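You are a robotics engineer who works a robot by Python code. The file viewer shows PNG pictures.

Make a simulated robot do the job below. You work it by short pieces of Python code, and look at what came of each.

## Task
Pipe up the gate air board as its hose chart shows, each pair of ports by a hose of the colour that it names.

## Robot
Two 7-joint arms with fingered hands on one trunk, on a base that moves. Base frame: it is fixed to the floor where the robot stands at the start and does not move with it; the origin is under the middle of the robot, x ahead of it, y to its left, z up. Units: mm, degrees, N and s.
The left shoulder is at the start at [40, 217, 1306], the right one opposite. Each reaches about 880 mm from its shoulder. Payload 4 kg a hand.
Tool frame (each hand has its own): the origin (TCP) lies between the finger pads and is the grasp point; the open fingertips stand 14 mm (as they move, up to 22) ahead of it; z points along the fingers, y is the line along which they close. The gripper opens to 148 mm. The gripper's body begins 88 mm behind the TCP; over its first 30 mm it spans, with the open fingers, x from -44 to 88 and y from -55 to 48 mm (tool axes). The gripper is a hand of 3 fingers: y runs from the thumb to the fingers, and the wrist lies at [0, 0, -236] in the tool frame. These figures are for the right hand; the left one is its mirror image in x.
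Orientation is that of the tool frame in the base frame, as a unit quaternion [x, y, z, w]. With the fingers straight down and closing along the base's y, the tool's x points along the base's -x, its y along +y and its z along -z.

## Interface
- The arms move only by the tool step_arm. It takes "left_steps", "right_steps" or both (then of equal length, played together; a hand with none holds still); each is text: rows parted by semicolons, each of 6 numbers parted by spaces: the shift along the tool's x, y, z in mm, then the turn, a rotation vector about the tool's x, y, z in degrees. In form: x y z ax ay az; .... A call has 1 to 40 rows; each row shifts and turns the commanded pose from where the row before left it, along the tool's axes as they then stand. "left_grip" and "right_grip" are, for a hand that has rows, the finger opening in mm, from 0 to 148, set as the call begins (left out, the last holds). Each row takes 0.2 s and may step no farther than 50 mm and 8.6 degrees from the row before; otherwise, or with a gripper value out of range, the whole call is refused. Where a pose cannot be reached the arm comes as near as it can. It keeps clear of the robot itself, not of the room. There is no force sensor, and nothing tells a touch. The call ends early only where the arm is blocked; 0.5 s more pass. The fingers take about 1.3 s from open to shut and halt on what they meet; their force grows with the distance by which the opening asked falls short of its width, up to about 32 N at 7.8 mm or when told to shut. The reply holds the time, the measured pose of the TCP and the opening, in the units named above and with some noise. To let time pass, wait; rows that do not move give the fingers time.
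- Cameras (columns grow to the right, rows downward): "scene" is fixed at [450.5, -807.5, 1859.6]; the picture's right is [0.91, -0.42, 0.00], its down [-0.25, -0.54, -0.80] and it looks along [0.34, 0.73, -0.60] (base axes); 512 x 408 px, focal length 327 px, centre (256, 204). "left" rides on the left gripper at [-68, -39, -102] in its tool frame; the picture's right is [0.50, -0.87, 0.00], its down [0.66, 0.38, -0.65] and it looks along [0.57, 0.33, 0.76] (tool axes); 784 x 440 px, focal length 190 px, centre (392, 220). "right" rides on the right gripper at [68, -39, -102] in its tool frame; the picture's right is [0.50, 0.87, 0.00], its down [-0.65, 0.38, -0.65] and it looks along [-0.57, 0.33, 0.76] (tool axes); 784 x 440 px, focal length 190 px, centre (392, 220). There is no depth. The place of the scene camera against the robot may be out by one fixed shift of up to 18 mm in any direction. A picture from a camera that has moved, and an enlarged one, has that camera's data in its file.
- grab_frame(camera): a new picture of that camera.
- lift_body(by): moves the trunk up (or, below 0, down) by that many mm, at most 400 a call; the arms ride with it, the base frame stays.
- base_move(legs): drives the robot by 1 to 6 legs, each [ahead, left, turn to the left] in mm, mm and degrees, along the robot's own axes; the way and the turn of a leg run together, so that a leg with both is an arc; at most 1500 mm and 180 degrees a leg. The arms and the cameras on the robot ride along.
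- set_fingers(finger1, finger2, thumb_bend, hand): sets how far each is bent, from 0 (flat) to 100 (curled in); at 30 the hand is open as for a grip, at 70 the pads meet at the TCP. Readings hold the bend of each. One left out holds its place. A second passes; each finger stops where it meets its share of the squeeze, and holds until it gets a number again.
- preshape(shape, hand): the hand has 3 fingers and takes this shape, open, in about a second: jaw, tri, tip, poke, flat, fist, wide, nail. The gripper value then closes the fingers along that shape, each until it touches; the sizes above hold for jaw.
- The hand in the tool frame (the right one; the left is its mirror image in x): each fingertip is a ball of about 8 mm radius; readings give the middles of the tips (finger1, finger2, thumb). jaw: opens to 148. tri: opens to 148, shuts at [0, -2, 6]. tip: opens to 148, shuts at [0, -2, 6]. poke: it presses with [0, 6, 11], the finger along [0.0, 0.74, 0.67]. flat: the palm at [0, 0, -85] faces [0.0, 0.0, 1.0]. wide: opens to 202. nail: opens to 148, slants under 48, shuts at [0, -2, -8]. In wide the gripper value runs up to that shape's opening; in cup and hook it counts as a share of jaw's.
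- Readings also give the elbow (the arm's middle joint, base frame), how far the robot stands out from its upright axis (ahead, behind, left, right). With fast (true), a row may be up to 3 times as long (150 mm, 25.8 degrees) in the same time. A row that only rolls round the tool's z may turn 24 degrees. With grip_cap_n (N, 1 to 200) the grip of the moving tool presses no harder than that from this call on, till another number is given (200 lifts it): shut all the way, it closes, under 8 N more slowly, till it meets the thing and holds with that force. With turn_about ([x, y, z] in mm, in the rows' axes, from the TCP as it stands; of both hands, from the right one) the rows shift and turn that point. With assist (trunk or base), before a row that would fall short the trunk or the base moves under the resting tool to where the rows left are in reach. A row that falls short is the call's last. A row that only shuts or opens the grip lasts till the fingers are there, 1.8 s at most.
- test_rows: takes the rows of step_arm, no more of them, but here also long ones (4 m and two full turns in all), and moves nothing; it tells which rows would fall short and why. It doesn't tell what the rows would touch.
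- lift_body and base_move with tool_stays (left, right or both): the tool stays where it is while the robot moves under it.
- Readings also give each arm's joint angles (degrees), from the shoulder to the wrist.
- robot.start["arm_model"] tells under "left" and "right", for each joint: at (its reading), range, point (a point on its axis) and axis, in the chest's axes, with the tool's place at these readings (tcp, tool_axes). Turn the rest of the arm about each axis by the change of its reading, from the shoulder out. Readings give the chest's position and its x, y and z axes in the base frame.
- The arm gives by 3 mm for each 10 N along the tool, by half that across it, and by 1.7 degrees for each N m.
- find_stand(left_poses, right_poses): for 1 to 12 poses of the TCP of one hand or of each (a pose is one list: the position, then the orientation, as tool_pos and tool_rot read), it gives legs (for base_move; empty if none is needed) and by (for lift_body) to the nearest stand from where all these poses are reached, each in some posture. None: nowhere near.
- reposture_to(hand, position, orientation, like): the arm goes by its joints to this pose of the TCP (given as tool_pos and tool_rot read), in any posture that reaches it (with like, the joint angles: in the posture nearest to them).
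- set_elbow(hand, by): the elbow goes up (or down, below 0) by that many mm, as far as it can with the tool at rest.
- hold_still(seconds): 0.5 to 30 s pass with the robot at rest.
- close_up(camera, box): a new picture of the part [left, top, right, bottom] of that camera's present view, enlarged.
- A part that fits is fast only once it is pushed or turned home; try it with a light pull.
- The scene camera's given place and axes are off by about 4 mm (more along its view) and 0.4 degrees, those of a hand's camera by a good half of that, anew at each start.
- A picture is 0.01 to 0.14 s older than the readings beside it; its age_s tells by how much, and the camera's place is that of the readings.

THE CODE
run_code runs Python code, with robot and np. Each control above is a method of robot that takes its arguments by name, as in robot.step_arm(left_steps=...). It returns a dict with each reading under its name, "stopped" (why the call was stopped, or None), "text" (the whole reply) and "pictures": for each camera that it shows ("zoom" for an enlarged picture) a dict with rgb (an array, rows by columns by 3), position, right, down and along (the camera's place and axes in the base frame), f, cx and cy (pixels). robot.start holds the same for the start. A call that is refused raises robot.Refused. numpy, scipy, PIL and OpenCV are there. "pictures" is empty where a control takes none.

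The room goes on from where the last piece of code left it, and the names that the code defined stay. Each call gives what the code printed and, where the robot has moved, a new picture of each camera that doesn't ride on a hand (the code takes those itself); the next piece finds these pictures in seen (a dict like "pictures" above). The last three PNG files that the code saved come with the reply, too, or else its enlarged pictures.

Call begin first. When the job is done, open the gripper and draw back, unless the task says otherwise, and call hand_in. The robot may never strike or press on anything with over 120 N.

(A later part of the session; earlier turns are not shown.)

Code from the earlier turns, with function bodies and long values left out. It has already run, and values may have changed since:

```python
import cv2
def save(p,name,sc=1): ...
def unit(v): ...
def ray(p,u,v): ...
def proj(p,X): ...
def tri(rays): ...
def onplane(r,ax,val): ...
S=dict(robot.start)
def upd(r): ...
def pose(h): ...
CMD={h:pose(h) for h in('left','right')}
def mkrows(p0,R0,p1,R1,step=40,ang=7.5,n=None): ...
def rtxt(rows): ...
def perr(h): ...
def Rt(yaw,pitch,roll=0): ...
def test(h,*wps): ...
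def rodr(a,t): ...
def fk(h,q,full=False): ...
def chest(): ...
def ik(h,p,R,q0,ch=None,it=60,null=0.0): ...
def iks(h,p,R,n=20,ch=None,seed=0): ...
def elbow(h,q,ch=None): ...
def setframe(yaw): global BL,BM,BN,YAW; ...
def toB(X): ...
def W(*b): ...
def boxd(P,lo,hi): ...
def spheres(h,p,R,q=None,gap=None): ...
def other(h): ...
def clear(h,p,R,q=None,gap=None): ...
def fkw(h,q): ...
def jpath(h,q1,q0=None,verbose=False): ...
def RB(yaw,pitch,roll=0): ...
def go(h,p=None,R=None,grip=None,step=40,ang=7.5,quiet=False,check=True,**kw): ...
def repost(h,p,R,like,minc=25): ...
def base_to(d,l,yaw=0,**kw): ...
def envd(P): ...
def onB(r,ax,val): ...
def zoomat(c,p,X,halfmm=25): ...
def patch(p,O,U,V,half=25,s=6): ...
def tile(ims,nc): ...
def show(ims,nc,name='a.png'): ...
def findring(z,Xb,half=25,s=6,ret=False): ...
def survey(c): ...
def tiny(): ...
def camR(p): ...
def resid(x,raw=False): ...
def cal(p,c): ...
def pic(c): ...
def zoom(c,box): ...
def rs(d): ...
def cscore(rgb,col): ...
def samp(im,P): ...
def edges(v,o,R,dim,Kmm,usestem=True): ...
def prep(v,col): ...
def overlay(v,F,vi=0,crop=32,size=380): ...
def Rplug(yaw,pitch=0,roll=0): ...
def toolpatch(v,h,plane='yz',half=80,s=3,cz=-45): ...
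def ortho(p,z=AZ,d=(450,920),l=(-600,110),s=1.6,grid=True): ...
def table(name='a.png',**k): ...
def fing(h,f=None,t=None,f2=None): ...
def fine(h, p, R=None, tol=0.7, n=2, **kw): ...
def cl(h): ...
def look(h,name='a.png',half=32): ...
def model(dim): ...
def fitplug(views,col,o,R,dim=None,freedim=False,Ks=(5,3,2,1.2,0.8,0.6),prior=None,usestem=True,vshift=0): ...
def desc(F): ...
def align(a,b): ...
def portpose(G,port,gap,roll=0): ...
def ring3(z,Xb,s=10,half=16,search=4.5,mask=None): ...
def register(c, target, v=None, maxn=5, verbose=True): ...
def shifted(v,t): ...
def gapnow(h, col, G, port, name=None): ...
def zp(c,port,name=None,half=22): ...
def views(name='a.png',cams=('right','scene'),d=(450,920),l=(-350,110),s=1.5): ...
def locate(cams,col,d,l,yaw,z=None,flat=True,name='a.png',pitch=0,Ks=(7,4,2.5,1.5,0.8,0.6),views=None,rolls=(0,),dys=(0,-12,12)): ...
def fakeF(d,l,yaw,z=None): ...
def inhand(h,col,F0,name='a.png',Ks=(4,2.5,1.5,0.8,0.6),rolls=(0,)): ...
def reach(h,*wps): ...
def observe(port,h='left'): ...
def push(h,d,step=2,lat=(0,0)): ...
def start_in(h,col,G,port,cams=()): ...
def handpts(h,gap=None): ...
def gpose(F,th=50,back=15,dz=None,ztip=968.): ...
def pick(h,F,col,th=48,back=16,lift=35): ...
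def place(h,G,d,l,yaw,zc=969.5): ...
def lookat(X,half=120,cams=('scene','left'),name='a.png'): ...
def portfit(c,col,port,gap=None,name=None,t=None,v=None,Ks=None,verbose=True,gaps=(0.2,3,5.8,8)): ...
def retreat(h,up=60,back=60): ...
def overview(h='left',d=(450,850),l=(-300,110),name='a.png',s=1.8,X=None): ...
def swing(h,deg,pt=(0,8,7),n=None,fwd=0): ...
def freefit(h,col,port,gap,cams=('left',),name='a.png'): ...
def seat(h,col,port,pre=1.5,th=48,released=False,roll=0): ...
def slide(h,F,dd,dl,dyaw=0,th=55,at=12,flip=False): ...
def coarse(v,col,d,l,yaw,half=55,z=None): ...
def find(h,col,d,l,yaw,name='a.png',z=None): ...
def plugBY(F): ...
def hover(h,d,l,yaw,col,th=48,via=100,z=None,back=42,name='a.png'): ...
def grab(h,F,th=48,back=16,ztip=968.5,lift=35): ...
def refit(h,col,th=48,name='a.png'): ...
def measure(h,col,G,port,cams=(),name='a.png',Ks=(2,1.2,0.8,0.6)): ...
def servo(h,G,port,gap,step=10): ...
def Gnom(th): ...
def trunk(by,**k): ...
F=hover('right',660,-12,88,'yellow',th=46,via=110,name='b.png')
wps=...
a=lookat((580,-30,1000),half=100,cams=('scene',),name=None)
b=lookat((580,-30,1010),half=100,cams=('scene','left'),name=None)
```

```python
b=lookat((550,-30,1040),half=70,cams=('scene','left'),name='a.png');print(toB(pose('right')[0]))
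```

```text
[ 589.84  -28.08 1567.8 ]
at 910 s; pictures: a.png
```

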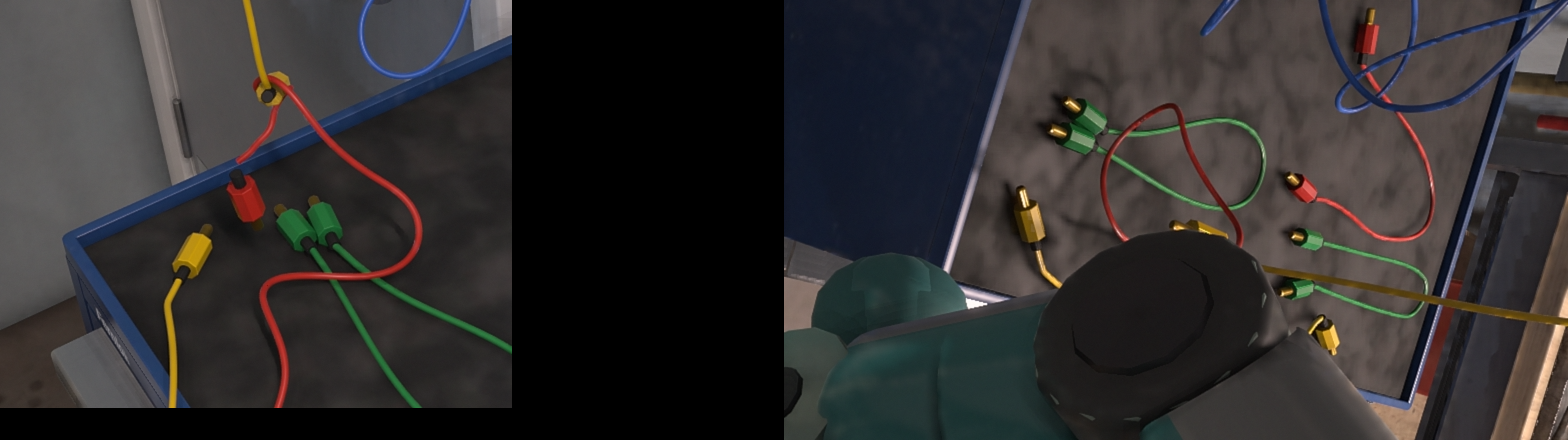

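```python
p=W(560,190,1090);R=RB(-85,15,0);print(test('left',(W(520,330,1250),RB(-60,35)),(p,R)).split('\n')[0],clear('left',p,R).round(),S['left_joint angles'])
go('left',W(520,330,1250),RB(-60,35),quiet=True);go('left',p,R,quiet=True)
v=pic('left');z=zoomat('left',v,W(555,-30,1050),45);zs=zoomat('scene',pic('scene'),W(555,-30,1050),30);show([z['rgb'],zs['rgb']],2)
```

```text
every row is in reach [140. 159. 286. 180. 885. 466.] [143.3, 83.9, -91.2, 79.1, -115.4, 127.9, -68.8]
at 920 s; pictures: scene, a.png
```

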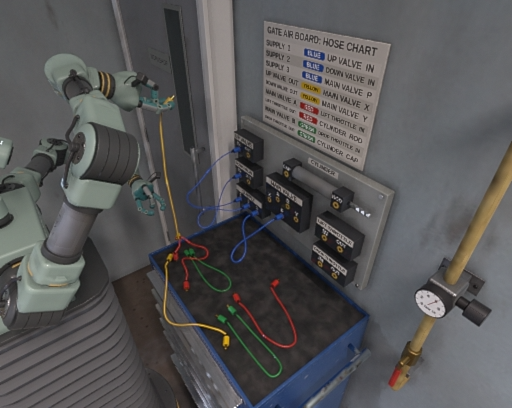

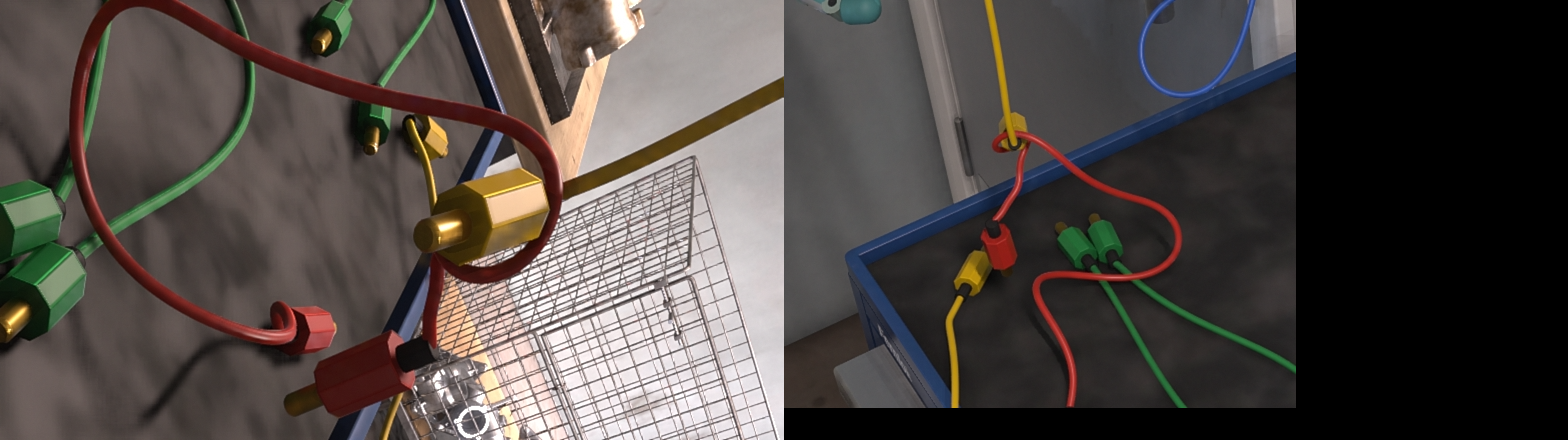

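```python
go('right',CMD['right'][0]+W(10,0,-55),step=15,quiet=True)
go('right',CMD['right'][0]+W(0,0,80),step=45,quiet=True);upd(robot.hold_still(seconds=1))
v=pic('left');z=zoomat('left',v,W(555,-30,1040),70);zs=zoomat('scene',pic('scene'),W(555,-30,1040),30);show([z['rgb'],zs['rgb']],2)
```

```text
at 929 s; pictures: scene, a.png
```

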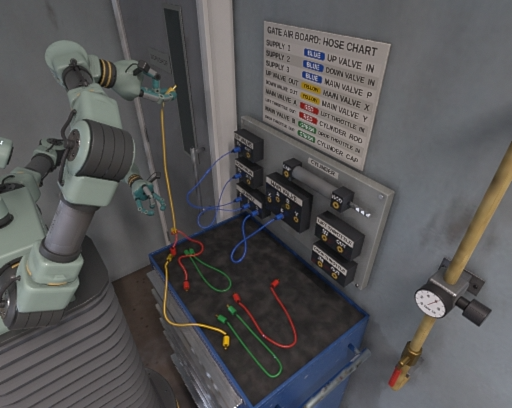

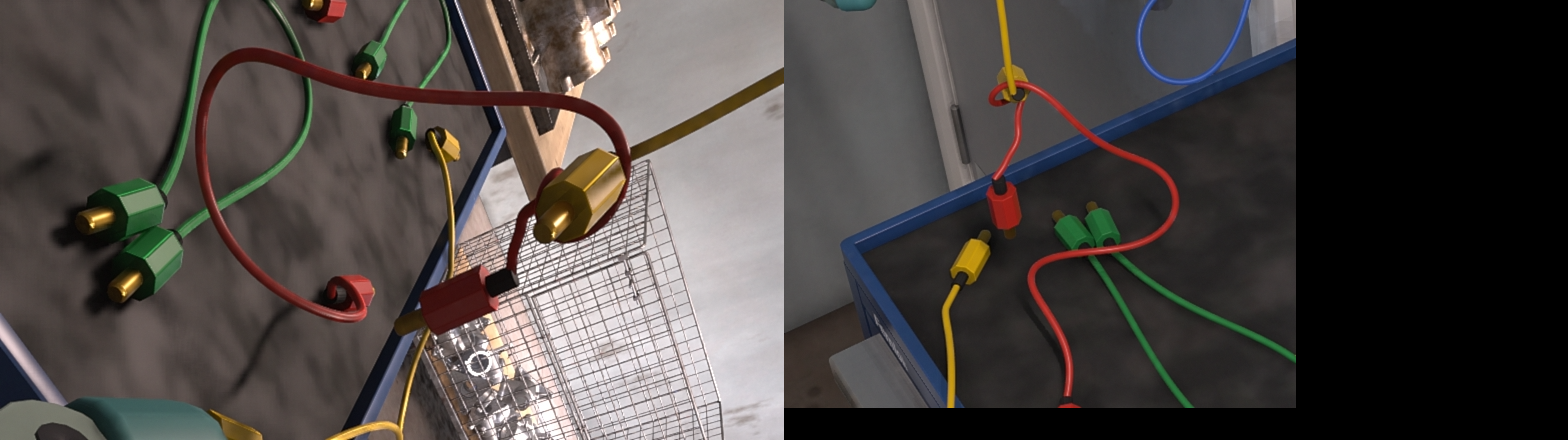

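```python
def blob(v,col,X,rmm=40):
    sc=cscore(v['rgb'],col);s=v['f']/((X-v['position'])@v['along']);k=int(10*s)|1
    m=cv2.morphologyEx((sc>(0.42 if col=='yellow' else 0.3)).astype(np.uint8),cv2.MORPH_OPEN,cv2.getStructuringElement(cv2.MORPH_ELLIPSE,(k,k)))
    n,lab,st,cen=cv2.connectedComponentsWithStats(m);uv=proj(v,X)
    if n<2: return None
    i=1+np.argmin(np.linalg.norm(cen[1:]-uv,axis=1));return cen[i]+0.5
def tri2(col,Xb,cams=('left','scene')):
    X=W(Xb);rs=[];ims=[]
    for c in cams:
        z=zoomat(c,pic(c),X,60);u=blob(z,col,X);rs.append(ray(z,*u));im=np.ascontiguousarray(z['rgb']).astype(np.uint8);cv2.circle(im,(int(u[0]),int(u[1])),4,(255,255,255),-1);ims.append(im)
    X,e=tri(rs);print(col,toB(X),e);return toB(X),ims
X0,e=tri([ray(z,455,303),ray(zs,1004-784,210)]);print(toB(X0),e)
for i in range(2):
    upd(robot.hold_still(seconds=1));Xr,ims=tri2('red',toB(X0))
show(ims,2)
```

```text
[ 526.99  -27.92 1049.95] [6.55 6.55]
red [ 529.84  -32.45 1043.86] [1.25 1.25]
red [ 532.96  -34.5  1047.6 ] [2.98 2.98]
at 938 s; pictures: scene, a.png
```

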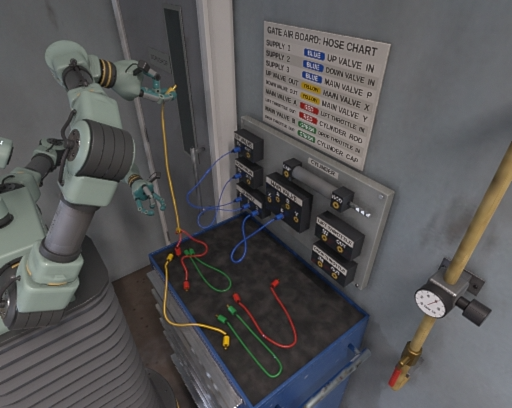

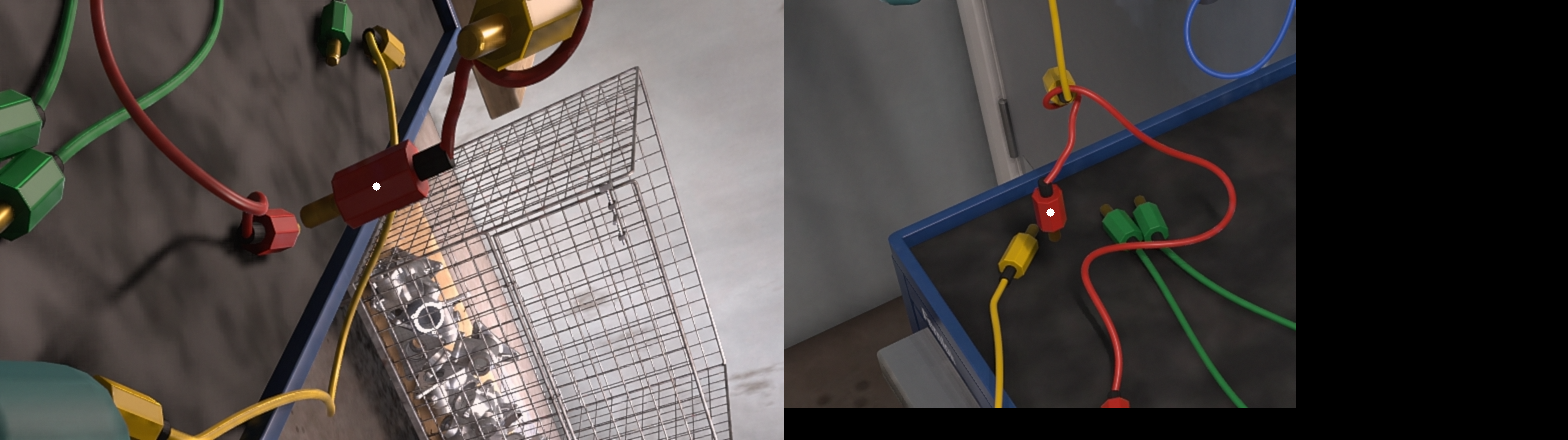

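```python
R=RB(-90,12);p=W(532,-34,1046)-R@np.array([0,7,5.])
print(test('left',(p-60*R[:,2],R),(p,R)).split('\n')[0],clear('left',p,R).round())
fing('left',56);go('left',p-60*R[:,2],R,step=25,quiet=True)
Xr,ims=tri2('red',Xr)
p=W(Xr)-R@np.array([0,7,4.]);go('left',p-perr('left')[0],R,step=15,quiet=True)
fing('left',75);t=np.array(S['left_fingertips'][:2]);print(np.linalg.norm(t[0]-t[1]))
v=pic('left');z=zoomat('left',v,W(Xr)+[0,0,25],60);zs=zoomat('scene',pic('scene'),W(555,-30,1060),30);show([z['rgb'],zs['rgb']],2)
```

```text
every row is in reach [ 67.  90. 230. 202. 679. 448.]
fingers [56.0, 56.0, 100.0] [[-30.1, 17.0, 5.9], [29.1, 16.7, 5.3], [0.1, 28.4, -37.7]] 
red [ 531.91  -28.04 1052.52] [4.73 4.73]
fingers [72.0, 72.0, 100.0] [[-5.7, 1.4, 3.1], [6.7, 0.2, 3.3], [0.3, 28.3, -40.2]] 
12.459534501738016
at 953 s; pictures: scene, a.png
```

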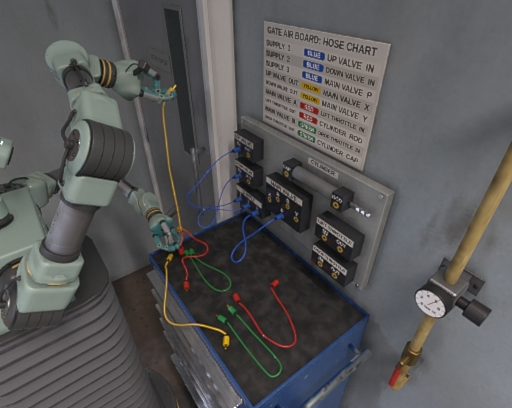

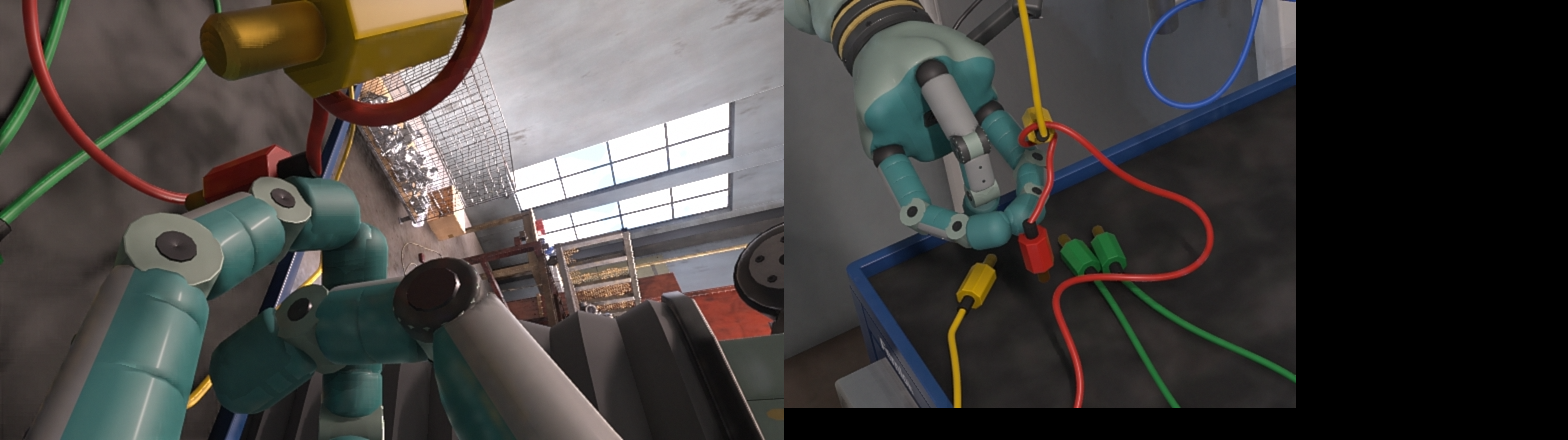

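```python
fing('left',56);upd(robot.hold_still(seconds=2))
Xs=[]
for i in range(2):
    X1,ims=tri2('red',(533,-45,1042));Xs.append(X1)
pm,Rm=pose('left');print(toB(pm+Rm@[0,7,4]));show(ims,2)
```

```text
fingers [56.0, 56.0, 100.0] [[-28.7, 17.0, 6.1], [27.9, 16.8, 5.9], [-0.4, 29.1, -37.9]] 
red [ 542.69  -28.84 1045.11] [0.81 0.81]
red [ 545.13  -18.06 1038.69] [3.68 3.68]
[ 532.64  -28.16 1053.72]
at 963 s; pictures: scene, a.png
```

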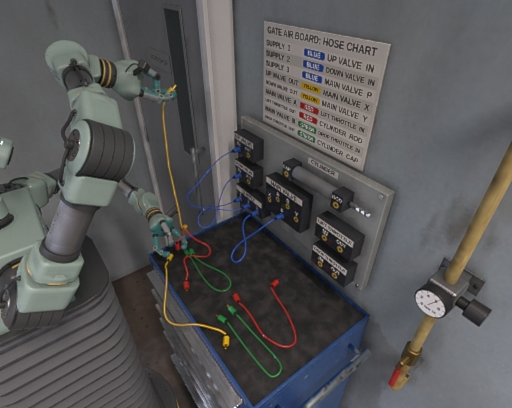

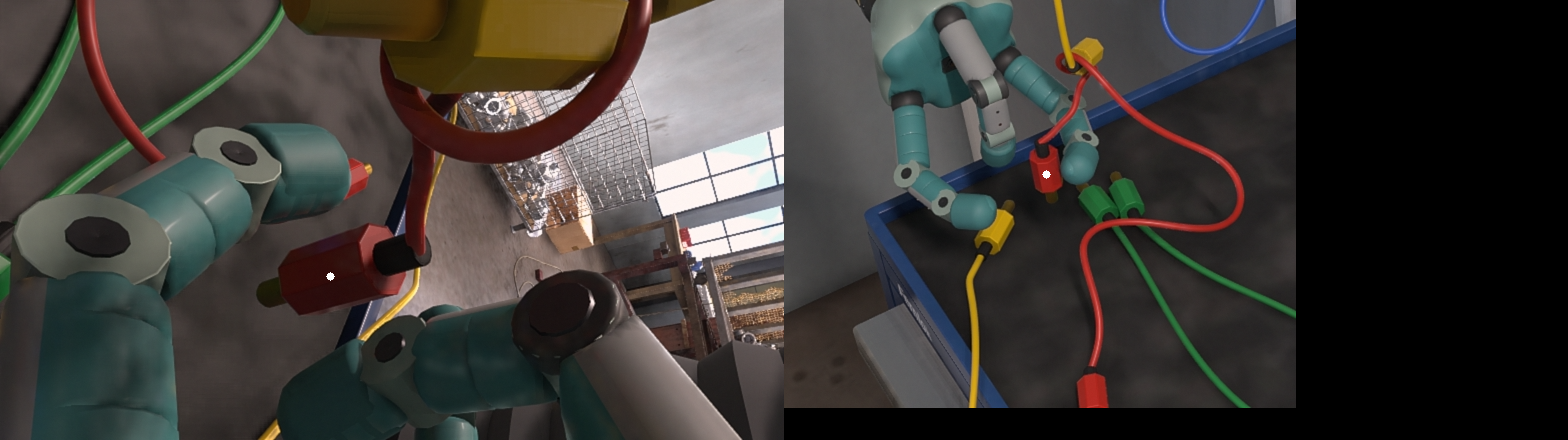

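```python
upd(robot.hold_still(seconds=6));Xs=[]
for i in range(4):
    X1,ims=tri2('red',(543,-25,1042));Xs.append(X1)
Xm=np.median(Xs,0);R=CMD['left'][1];p=W(Xm)-R@np.array([0,7,1.]);go('left',p-perr('left')[0],R,step=5,quiet=True)
fing('left',62);fing('left',75);t=np.array(S['left_fingertips'][:2]);print(np.linalg.norm(t[0]-t[1]))
v=pic('left');z=zoomat('left',v,W(Xm)+[0,0,15],60);zs=zoomat('scene',pic('scene'),W(555,-30,1060),30);show([z['rgb'],zs['rgb']],2)
```

```text
red [ 545.38  -24.45 1039.38] [1.05 1.05]
red [ 543.05  -27.29 1038.43] [0.84 0.84]
red [ 542.22  -30.13 1038.7 ] [1.46 1.46]
red [ 547.25  -21.44 1046.57] [1.64 1.64]
fingers [62.0, 62.0, 100.0] [[-19.3, 10.7, 5.7], [20.9, 11.1, 5.9], [-0.4, 29.1, -37.9]] 
fingers [72.0, 72.0, 100.0] [[-5.7, 0.3, 2.2], [6.2, 1.1, 1.2], [-0.9, 27.2, -41.3]] 
11.968709203585824
at 987 s; pictures: scene, a.png
```

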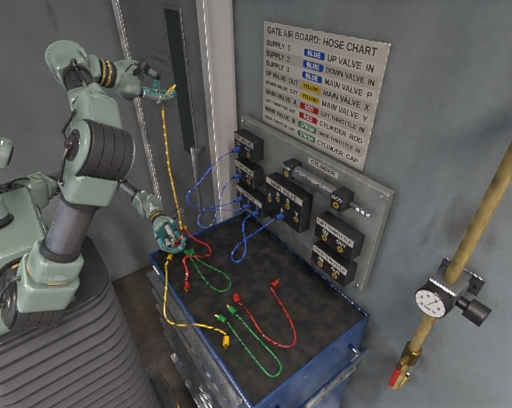

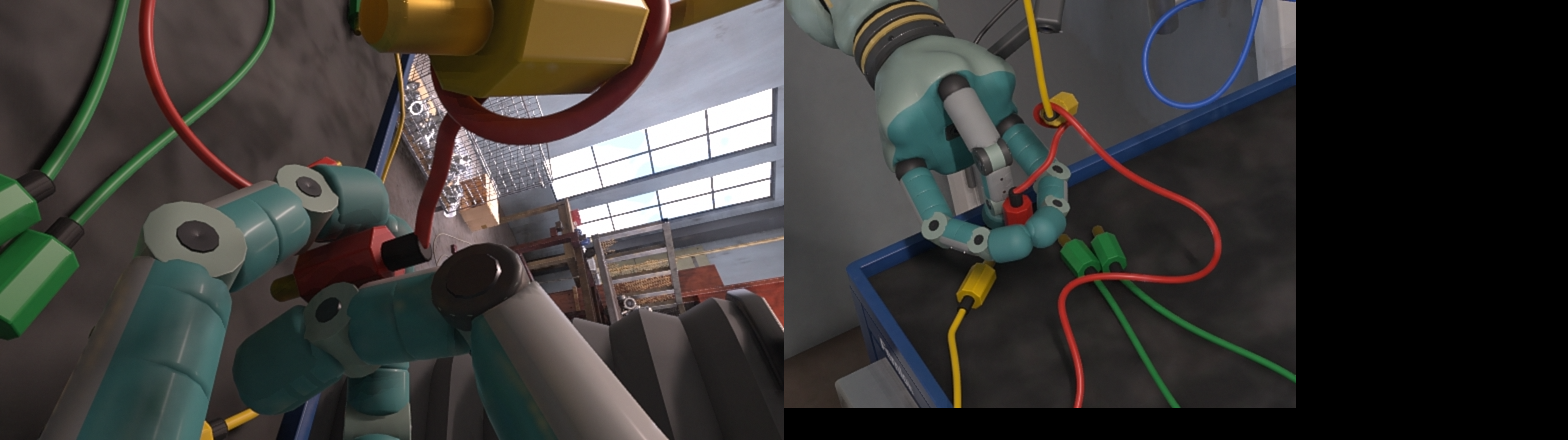

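```python
fing('left',None,90)
ims=[zoomat('scene',pic('scene'),W(555,-30,1070),30)['rgb']]
print(test('right',(CMD['right'][0]+[0,0,50],CMD['right'][1])).split('\n')[0])
go('right',CMD['right'][0]+[0,0,30],step=8,quiet=True);ims+=[zoomat('scene',pic('scene'),W(555,-30,1070),30)['rgb']]
go('left',CMD['left'][0]+[0,0,-20],step=8,quiet=True);ims+=[zoomat('scene',pic('scene'),W(555,-30,1070),30)['rgb']];show(ims,3)
```

```text
fingers [71.0, 73.0, 99.0] [[-5.9, 2.8, 4.2], [2.9, 2.2, 1.9], [0.2, 15.7, -28.7]] 
every row is in reach
at 998 s; pictures: scene, a.png
```

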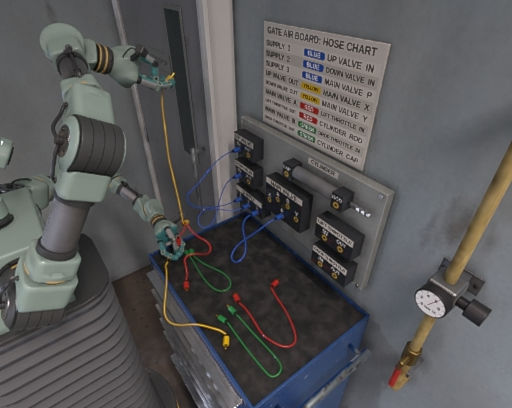

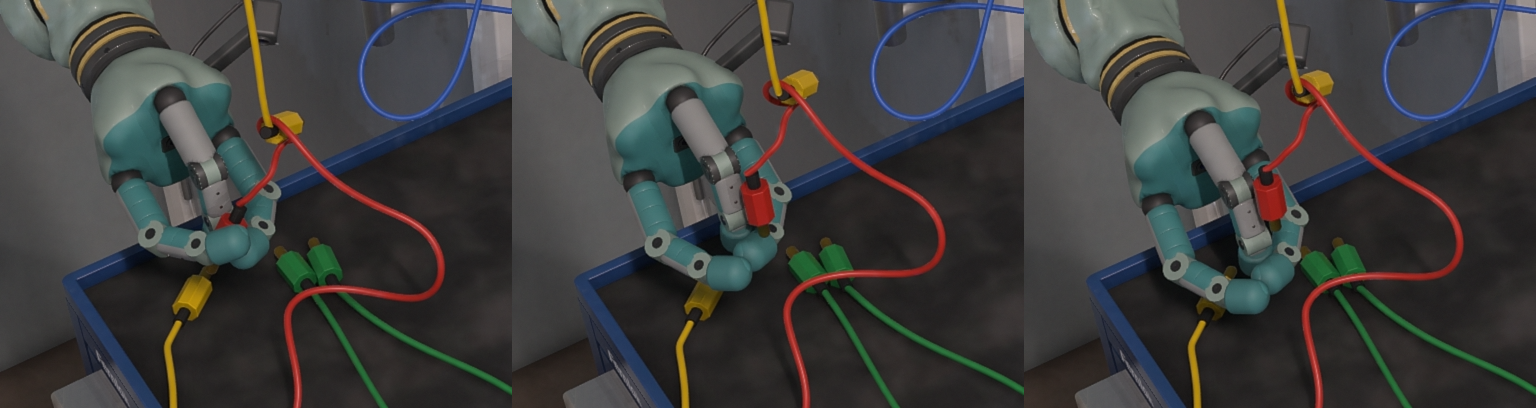

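```python
fing('left',57,100);go('left',CMD['left'][0]+W(0,130,30),quiet=True)
go('right',W(600,-70,1610),step=10,quiet=True);go('right',W(600,-75,1490),step=12,quiet=True);go('right',W(600,-130,1440),step=12,quiet=True)
go('left',W(550,90,1120),RB(-85,50),quiet=True);fing('left',61)
overview('left',d=(470,670),l=(-200,60),s=3.2)
```

```text
fingers [56.0, 56.0, 100.0] [[-28.5, 16.3, 6.1], [29.4, 16.8, 6.1], [-0.2, 28.6, -39.1]] 
fingers [61.0, 61.0, 100.0] [[-21.5, 12.7, 5.3], [21.3, 12.2, 5.9], [-0.2, 29.4, -37.8]]
at 1015 s; pictures: scene, a.png
```

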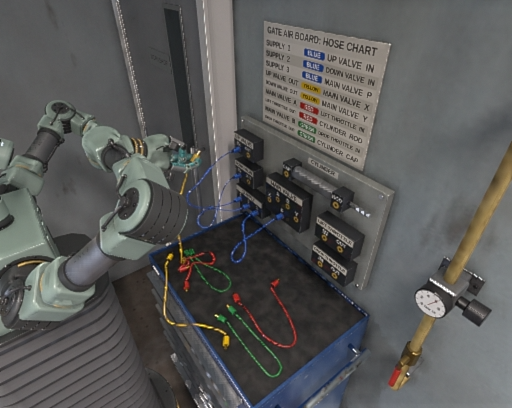

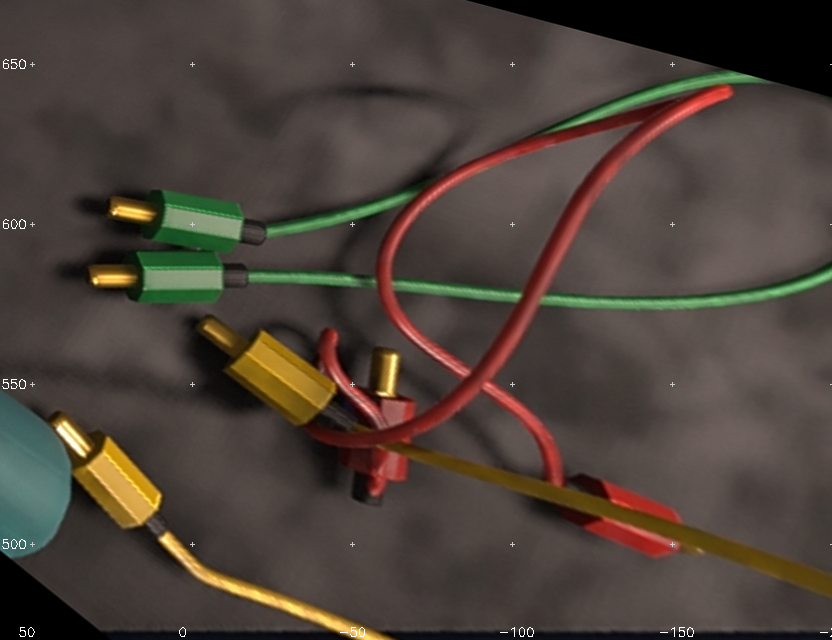

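```python
go('right',W(640,-60,1455),step=12,quiet=True)
p,R=gpose(fakeF(503,-148,-112),th=80);print(clear('left',p+[0,0,50],R).round(),test('left',(W(470,20,1130),RB(-100,70)),(p+W(-25,0,80),R),(p,R)).split('\n')[0])
go('left',W(470,20,1130),RB(-100,70),quiet=True);go('left',p+W(-25,0,80),R,quiet=True)
F=hover('left',503,-148,-112,'red',th=80,via=0,name='b.png',z=967)
save(zoomat('scene',pic('scene'),W(555,-60,1020),60),'a.png',1.3)
```

```text
[ 51.  74. 268. 309. 525. 143.] every row is in reach
coarse [ 504.5 -143.9 -110.5]
o=[ 504.33 -141.88  965.13] yaw=-115.5 pitch=8.0 roll=-8.3 n=[90] ns=[37] rms=0.10 med=0.06 inl 82
joints [111.8, -3.8, -126.9, 99.7, -77.0, 48.8, -40.1] clear [ 41.  64. 265. 269. 529.  82.]
at 1024 s; pictures: scene, b.png, a.png
```

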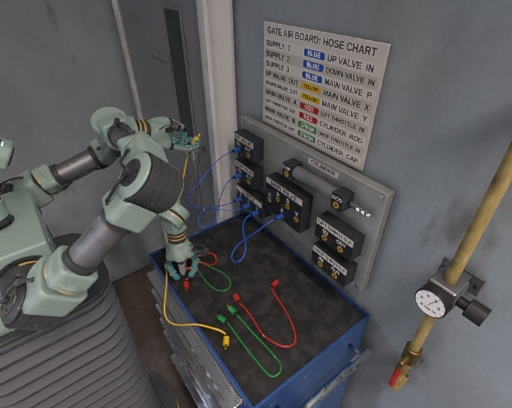

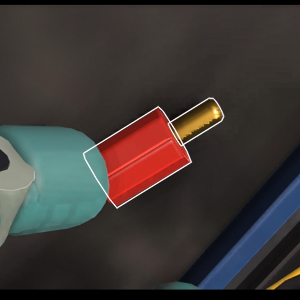

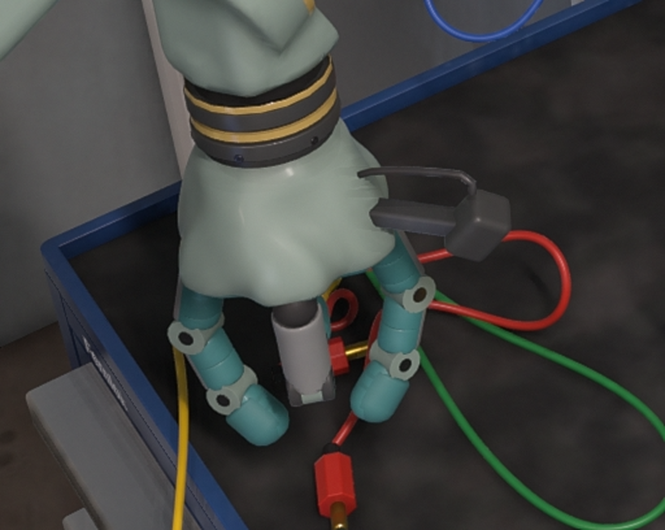

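```python
grab('left',F,th=80,back=13,ztip=969.5,lift=40)
wps=[(W(455,-130,1030),RB(-100,78)),(W(440,10,1050),RB(-90,70)),(W(490,150,1100),RB(-85,60)),(W(530,290,1130),RB(-80,55))]
print(test('left',*wps).split('\n')[0],[clear('left',*w).min().round() for w in wps])
for w in wps[:3]: go('left',*w,step=20,ang=5,quiet=True)
lookat((555,10,1020),half=100,cams=('scene','left'))
```

```text
at grasp [-0.03  0.43  0.27] tips z [np.float64(970.2), np.float64(970.0)] pinch width 26.4 [-0.1   4.15  5.65]
every row is in reach [np.float64(57.0), np.float64(77.0), np.float64(136.0), np.float64(208.0)]
at 1042 s; pictures: scene, a.png
```

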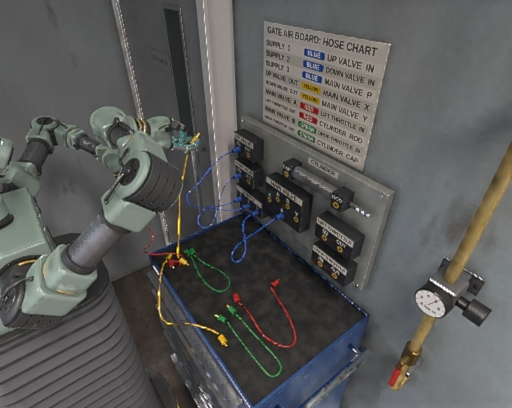

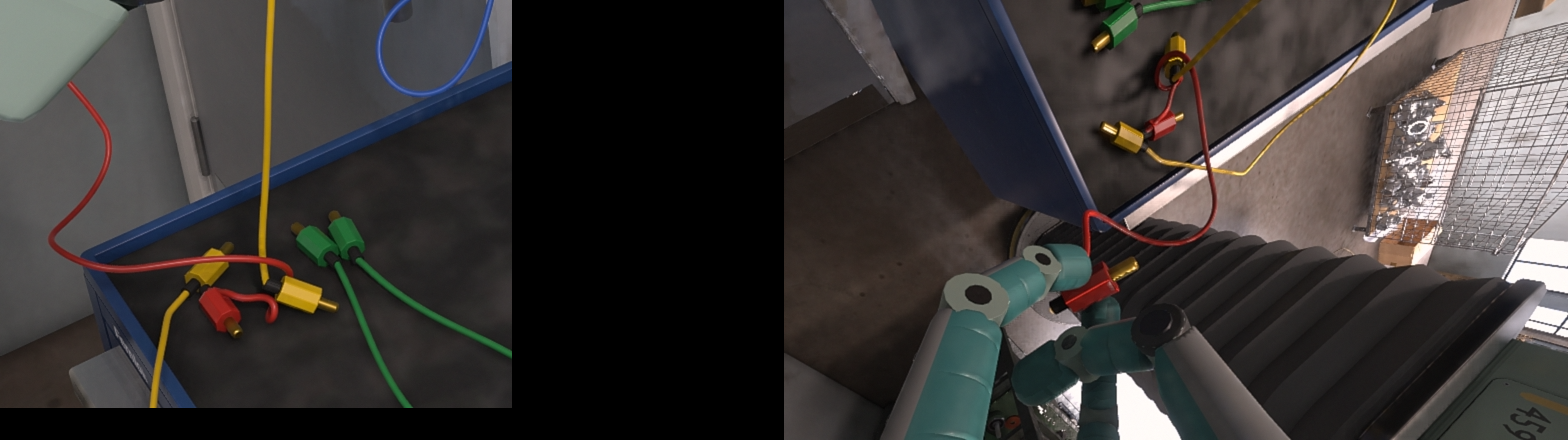

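```python
ims=[]
for w in [(W(520,260,1110),RB(-80,55)),(W(540,350,1110),RB(-80,55))]:
    go('left',*w,step=15,ang=5,quiet=True);ims+=lookat((555,40,1020),half=110,cams=('scene',),name=None)
ims+=lookat((550,30,990),half=70,cams=('left',),name=None);show(ims,3)
```

```text
at 1052 s; pictures: scene
```

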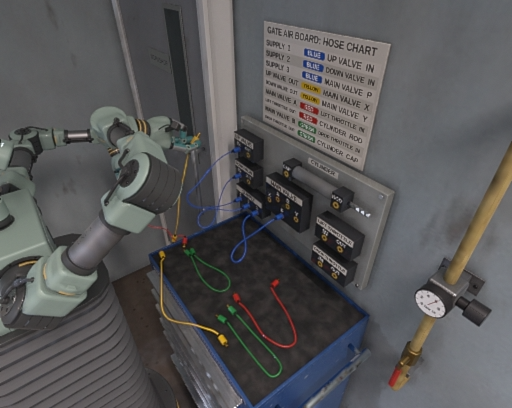

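```python
lookat((580,90,1010),half=70,cams=('scene','left'))
```

```text
at 1052 s; pictures: a.png
```

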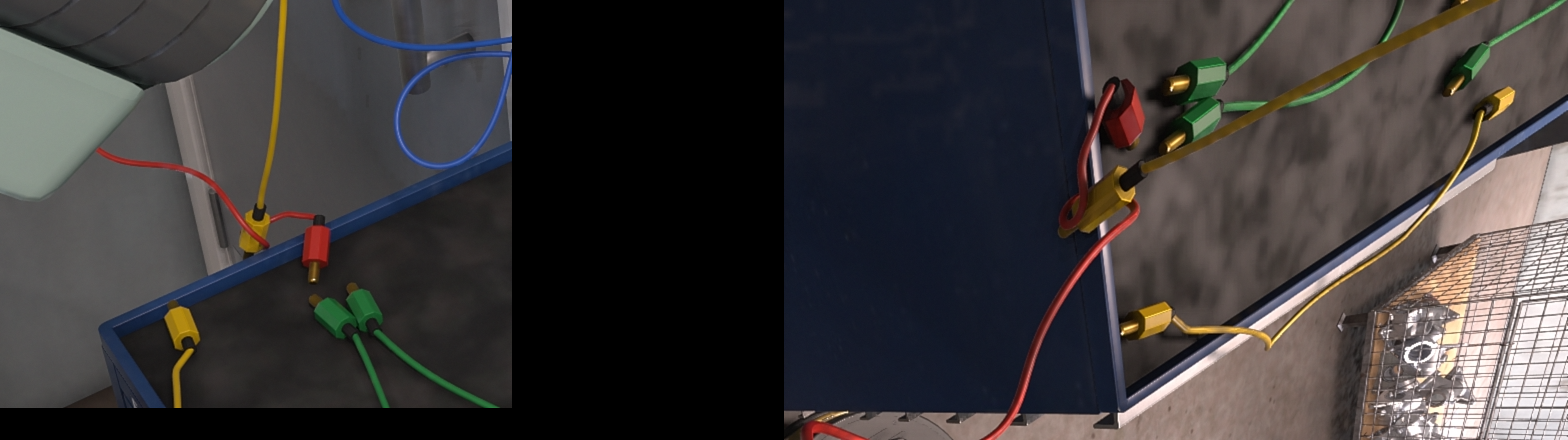

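```python
go('right',W(630,-10,1545),step=15,quiet=True);upd(robot.hold_still(seconds=1))
lookat((580,60,1020),half=90,cams=('scene','left'))
```

```text
at 1055 s; pictures: scene, a.png
```

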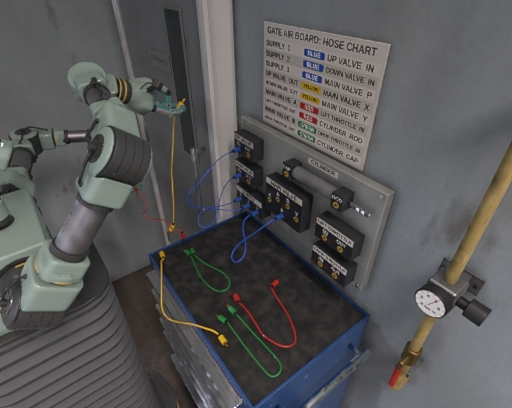

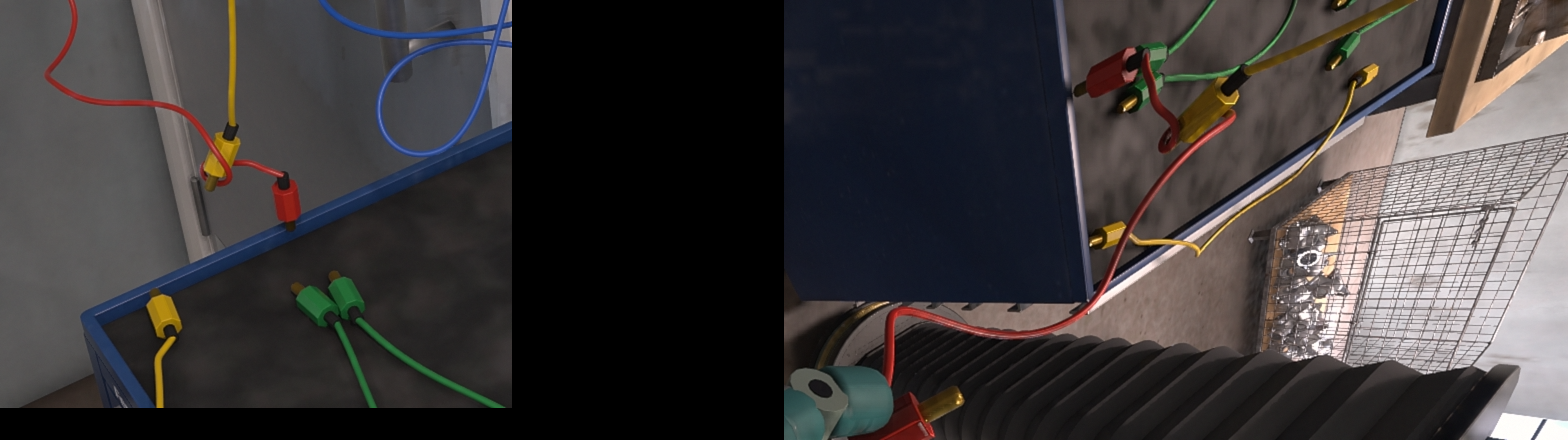

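```python
print(test('left',(W(540,420,1000),RB(-80,45))).split('\n')[0],test('right',(W(600,-260,1560),RB(5,24))).split('\n')[0])
go('left',W(540,400,1020),RB(-80,45),step=15,quiet=True);ims=[]
for l in (-130,-200):
    go('right',W(600,l,1555),step=12,quiet=True);ims.append(zoom('scene',[100,150,260,290])['rgb']);print(np.linalg.norm(pose('left')[0]-pose('right')[0]))
show(ims,2)
```

```text
every row is in reach every row is in reach
755.5679254706356
805.7019548195226
at 1064 s; pictures: scene, a.png
```

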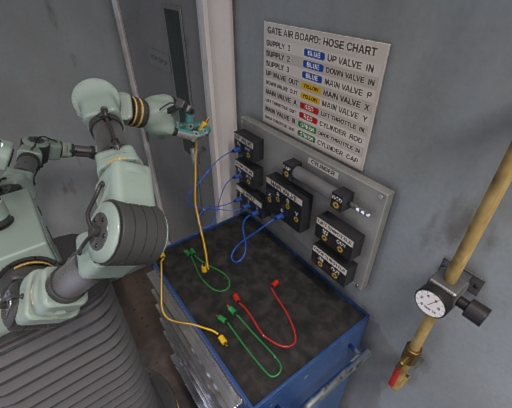

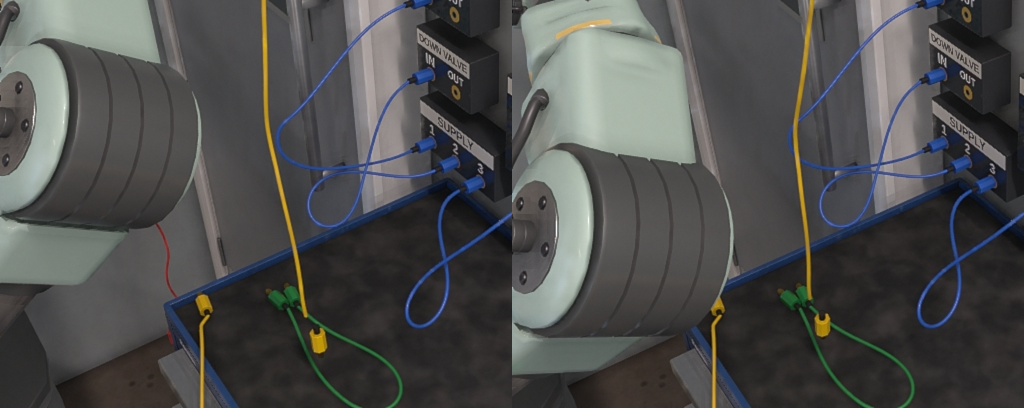

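```python
import inspect
r=robot.hold_still(seconds=0.5)
print(r['text'][:1500])
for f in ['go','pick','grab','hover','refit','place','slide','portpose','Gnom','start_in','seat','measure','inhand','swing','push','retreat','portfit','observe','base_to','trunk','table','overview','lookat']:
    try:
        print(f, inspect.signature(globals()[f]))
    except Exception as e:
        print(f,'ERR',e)
```

```text
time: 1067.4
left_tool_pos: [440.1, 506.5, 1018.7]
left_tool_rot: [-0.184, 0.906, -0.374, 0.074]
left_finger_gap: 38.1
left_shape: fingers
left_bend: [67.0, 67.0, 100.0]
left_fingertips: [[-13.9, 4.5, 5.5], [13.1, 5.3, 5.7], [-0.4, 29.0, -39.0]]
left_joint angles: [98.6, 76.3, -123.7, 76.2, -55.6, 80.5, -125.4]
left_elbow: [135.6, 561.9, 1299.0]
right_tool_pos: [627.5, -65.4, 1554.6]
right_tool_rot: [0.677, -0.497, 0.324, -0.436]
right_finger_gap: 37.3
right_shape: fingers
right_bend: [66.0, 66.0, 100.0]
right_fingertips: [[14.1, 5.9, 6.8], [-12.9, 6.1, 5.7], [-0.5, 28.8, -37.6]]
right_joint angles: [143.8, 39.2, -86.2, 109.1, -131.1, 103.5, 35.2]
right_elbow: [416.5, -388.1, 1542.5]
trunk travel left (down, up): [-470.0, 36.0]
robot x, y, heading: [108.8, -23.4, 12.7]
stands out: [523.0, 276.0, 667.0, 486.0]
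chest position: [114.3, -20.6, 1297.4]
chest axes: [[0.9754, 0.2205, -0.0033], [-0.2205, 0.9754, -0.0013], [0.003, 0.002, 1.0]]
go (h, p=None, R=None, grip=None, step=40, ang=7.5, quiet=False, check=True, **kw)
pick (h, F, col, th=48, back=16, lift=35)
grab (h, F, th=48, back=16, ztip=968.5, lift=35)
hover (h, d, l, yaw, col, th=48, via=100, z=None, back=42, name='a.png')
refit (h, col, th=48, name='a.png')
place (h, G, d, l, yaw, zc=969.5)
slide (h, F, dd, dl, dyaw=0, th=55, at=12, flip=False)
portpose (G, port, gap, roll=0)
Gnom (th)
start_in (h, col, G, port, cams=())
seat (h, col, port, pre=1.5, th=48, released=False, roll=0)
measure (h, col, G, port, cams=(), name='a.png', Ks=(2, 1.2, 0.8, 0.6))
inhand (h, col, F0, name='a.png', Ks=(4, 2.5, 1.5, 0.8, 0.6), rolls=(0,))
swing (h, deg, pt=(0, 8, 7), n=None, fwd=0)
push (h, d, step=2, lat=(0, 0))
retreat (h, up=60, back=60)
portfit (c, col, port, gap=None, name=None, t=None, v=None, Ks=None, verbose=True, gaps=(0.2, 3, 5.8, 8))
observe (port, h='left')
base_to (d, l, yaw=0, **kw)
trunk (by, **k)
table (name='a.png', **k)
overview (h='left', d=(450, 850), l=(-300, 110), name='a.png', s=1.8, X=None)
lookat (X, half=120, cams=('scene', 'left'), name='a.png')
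at 1068 s; pictures: scene
```

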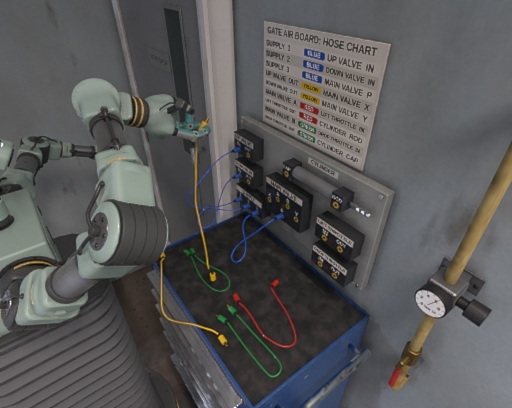

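```python
import dis
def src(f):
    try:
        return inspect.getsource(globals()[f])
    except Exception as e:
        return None
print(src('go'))
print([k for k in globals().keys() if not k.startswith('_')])
```

```text
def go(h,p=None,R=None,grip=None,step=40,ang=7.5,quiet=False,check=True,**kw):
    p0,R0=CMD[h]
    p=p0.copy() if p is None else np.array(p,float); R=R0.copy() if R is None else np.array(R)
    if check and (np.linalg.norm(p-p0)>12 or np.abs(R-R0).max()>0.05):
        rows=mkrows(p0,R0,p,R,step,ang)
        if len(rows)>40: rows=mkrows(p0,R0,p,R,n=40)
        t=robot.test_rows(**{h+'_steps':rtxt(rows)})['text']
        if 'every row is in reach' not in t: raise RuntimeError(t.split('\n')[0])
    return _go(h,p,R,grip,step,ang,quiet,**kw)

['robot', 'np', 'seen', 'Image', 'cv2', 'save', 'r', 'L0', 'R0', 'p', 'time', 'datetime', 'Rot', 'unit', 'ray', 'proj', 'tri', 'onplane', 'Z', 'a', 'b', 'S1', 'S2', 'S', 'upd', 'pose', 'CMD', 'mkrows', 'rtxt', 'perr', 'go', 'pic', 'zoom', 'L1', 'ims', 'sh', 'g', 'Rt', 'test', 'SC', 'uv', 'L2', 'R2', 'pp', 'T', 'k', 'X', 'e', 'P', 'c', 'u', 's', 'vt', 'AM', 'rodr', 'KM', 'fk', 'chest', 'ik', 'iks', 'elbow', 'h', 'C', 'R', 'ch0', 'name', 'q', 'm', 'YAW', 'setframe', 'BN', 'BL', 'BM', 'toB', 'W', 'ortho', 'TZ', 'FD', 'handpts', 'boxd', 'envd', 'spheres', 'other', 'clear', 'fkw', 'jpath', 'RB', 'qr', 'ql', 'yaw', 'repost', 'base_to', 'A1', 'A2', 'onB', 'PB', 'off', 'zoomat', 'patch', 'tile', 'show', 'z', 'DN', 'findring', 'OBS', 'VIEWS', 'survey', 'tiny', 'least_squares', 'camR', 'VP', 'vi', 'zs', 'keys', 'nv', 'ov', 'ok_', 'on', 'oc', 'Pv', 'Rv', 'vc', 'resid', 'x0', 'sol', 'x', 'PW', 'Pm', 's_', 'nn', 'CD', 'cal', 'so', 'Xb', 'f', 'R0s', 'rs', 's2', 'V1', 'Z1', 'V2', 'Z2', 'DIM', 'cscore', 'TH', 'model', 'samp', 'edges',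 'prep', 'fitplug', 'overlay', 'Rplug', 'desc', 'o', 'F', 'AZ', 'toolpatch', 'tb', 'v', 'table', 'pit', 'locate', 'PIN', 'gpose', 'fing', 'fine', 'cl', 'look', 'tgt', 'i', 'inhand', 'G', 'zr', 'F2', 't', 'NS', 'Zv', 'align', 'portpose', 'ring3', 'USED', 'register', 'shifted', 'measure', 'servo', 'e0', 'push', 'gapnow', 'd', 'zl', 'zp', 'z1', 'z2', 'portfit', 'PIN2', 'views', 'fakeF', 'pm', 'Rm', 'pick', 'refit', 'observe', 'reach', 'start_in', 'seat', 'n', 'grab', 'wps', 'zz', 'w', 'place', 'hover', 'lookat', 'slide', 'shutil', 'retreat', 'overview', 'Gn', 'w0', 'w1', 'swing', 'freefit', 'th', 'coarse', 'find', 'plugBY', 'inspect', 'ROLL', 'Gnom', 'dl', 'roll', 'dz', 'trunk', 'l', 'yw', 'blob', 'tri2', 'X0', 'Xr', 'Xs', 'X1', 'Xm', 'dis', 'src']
at 1068 s; pictures: none, as the robot has not moved
```

```python
upd(robot.hold_still(seconds=0.5))
t=np.array(S['right_fingertips'][:2]);print(np.linalg.norm(t[0]-t[1]))
try:
    G=refit('right','yellow',60)
except Exception as e:
    print(e)
table('b.png')
save(pic('right'),'c.png')
```

```text
27.02313823374332
inhand th=71.3 side=-2.1 back=12.7 dx=0.6 tips above axis=2.2 ot=[ 0.74 -5.34 12.4 ] n=[62] ns=[37] inl=57 med=0.04
at 1075 s; pictures: scene, a.png, b.png, c.png
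```

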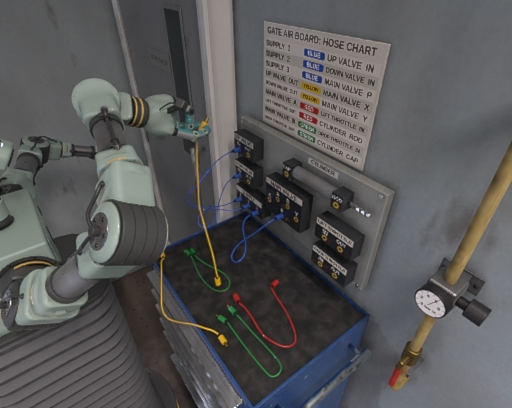

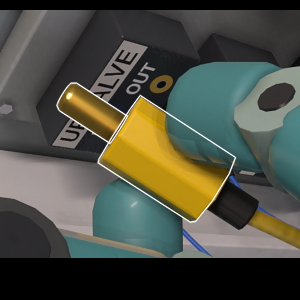

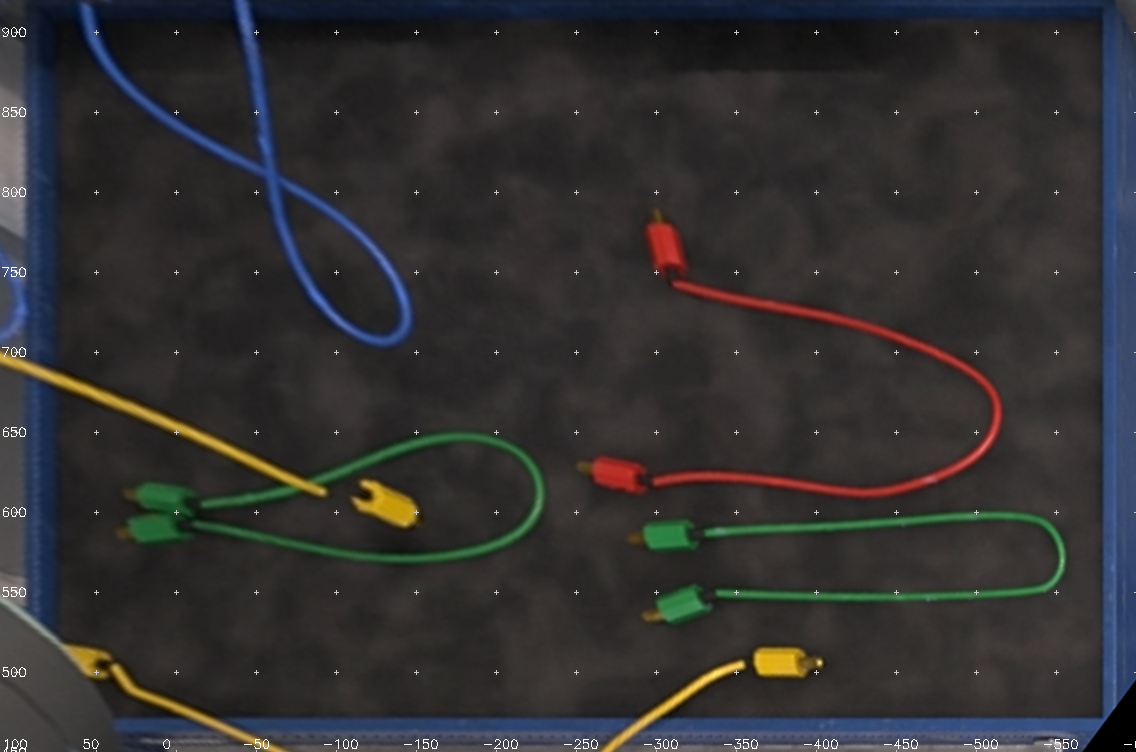

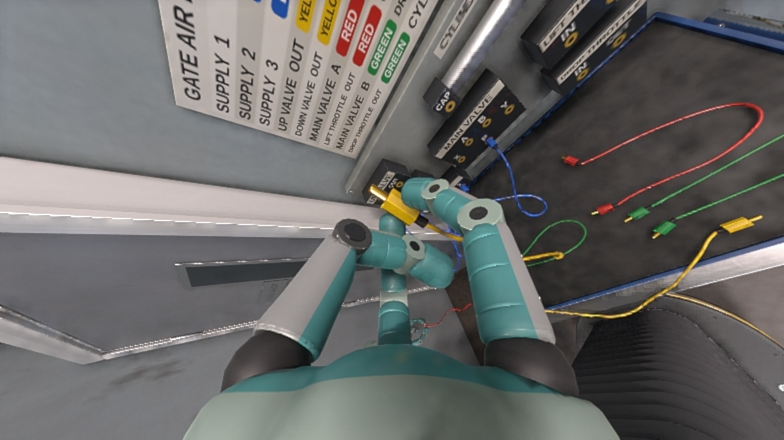

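```python
t=np.array(S['left_fingertips'][:2]);print(np.linalg.norm(t[0]-t[1]))
try:
    GL=refit('left','red',95)
except Exception as e:
    print(e)
save(pic('left'),'c.png')
```

```text
27.01258965741715
inhand th=85.4 side=1.3 back=13.1 dx=0.4 tips above axis=3.3 ot=[ 0.28 -7.88  9.97] n=[69] ns=[36] inl=61 med=0.05
at 1079 s; pictures: a.png, c.png
```

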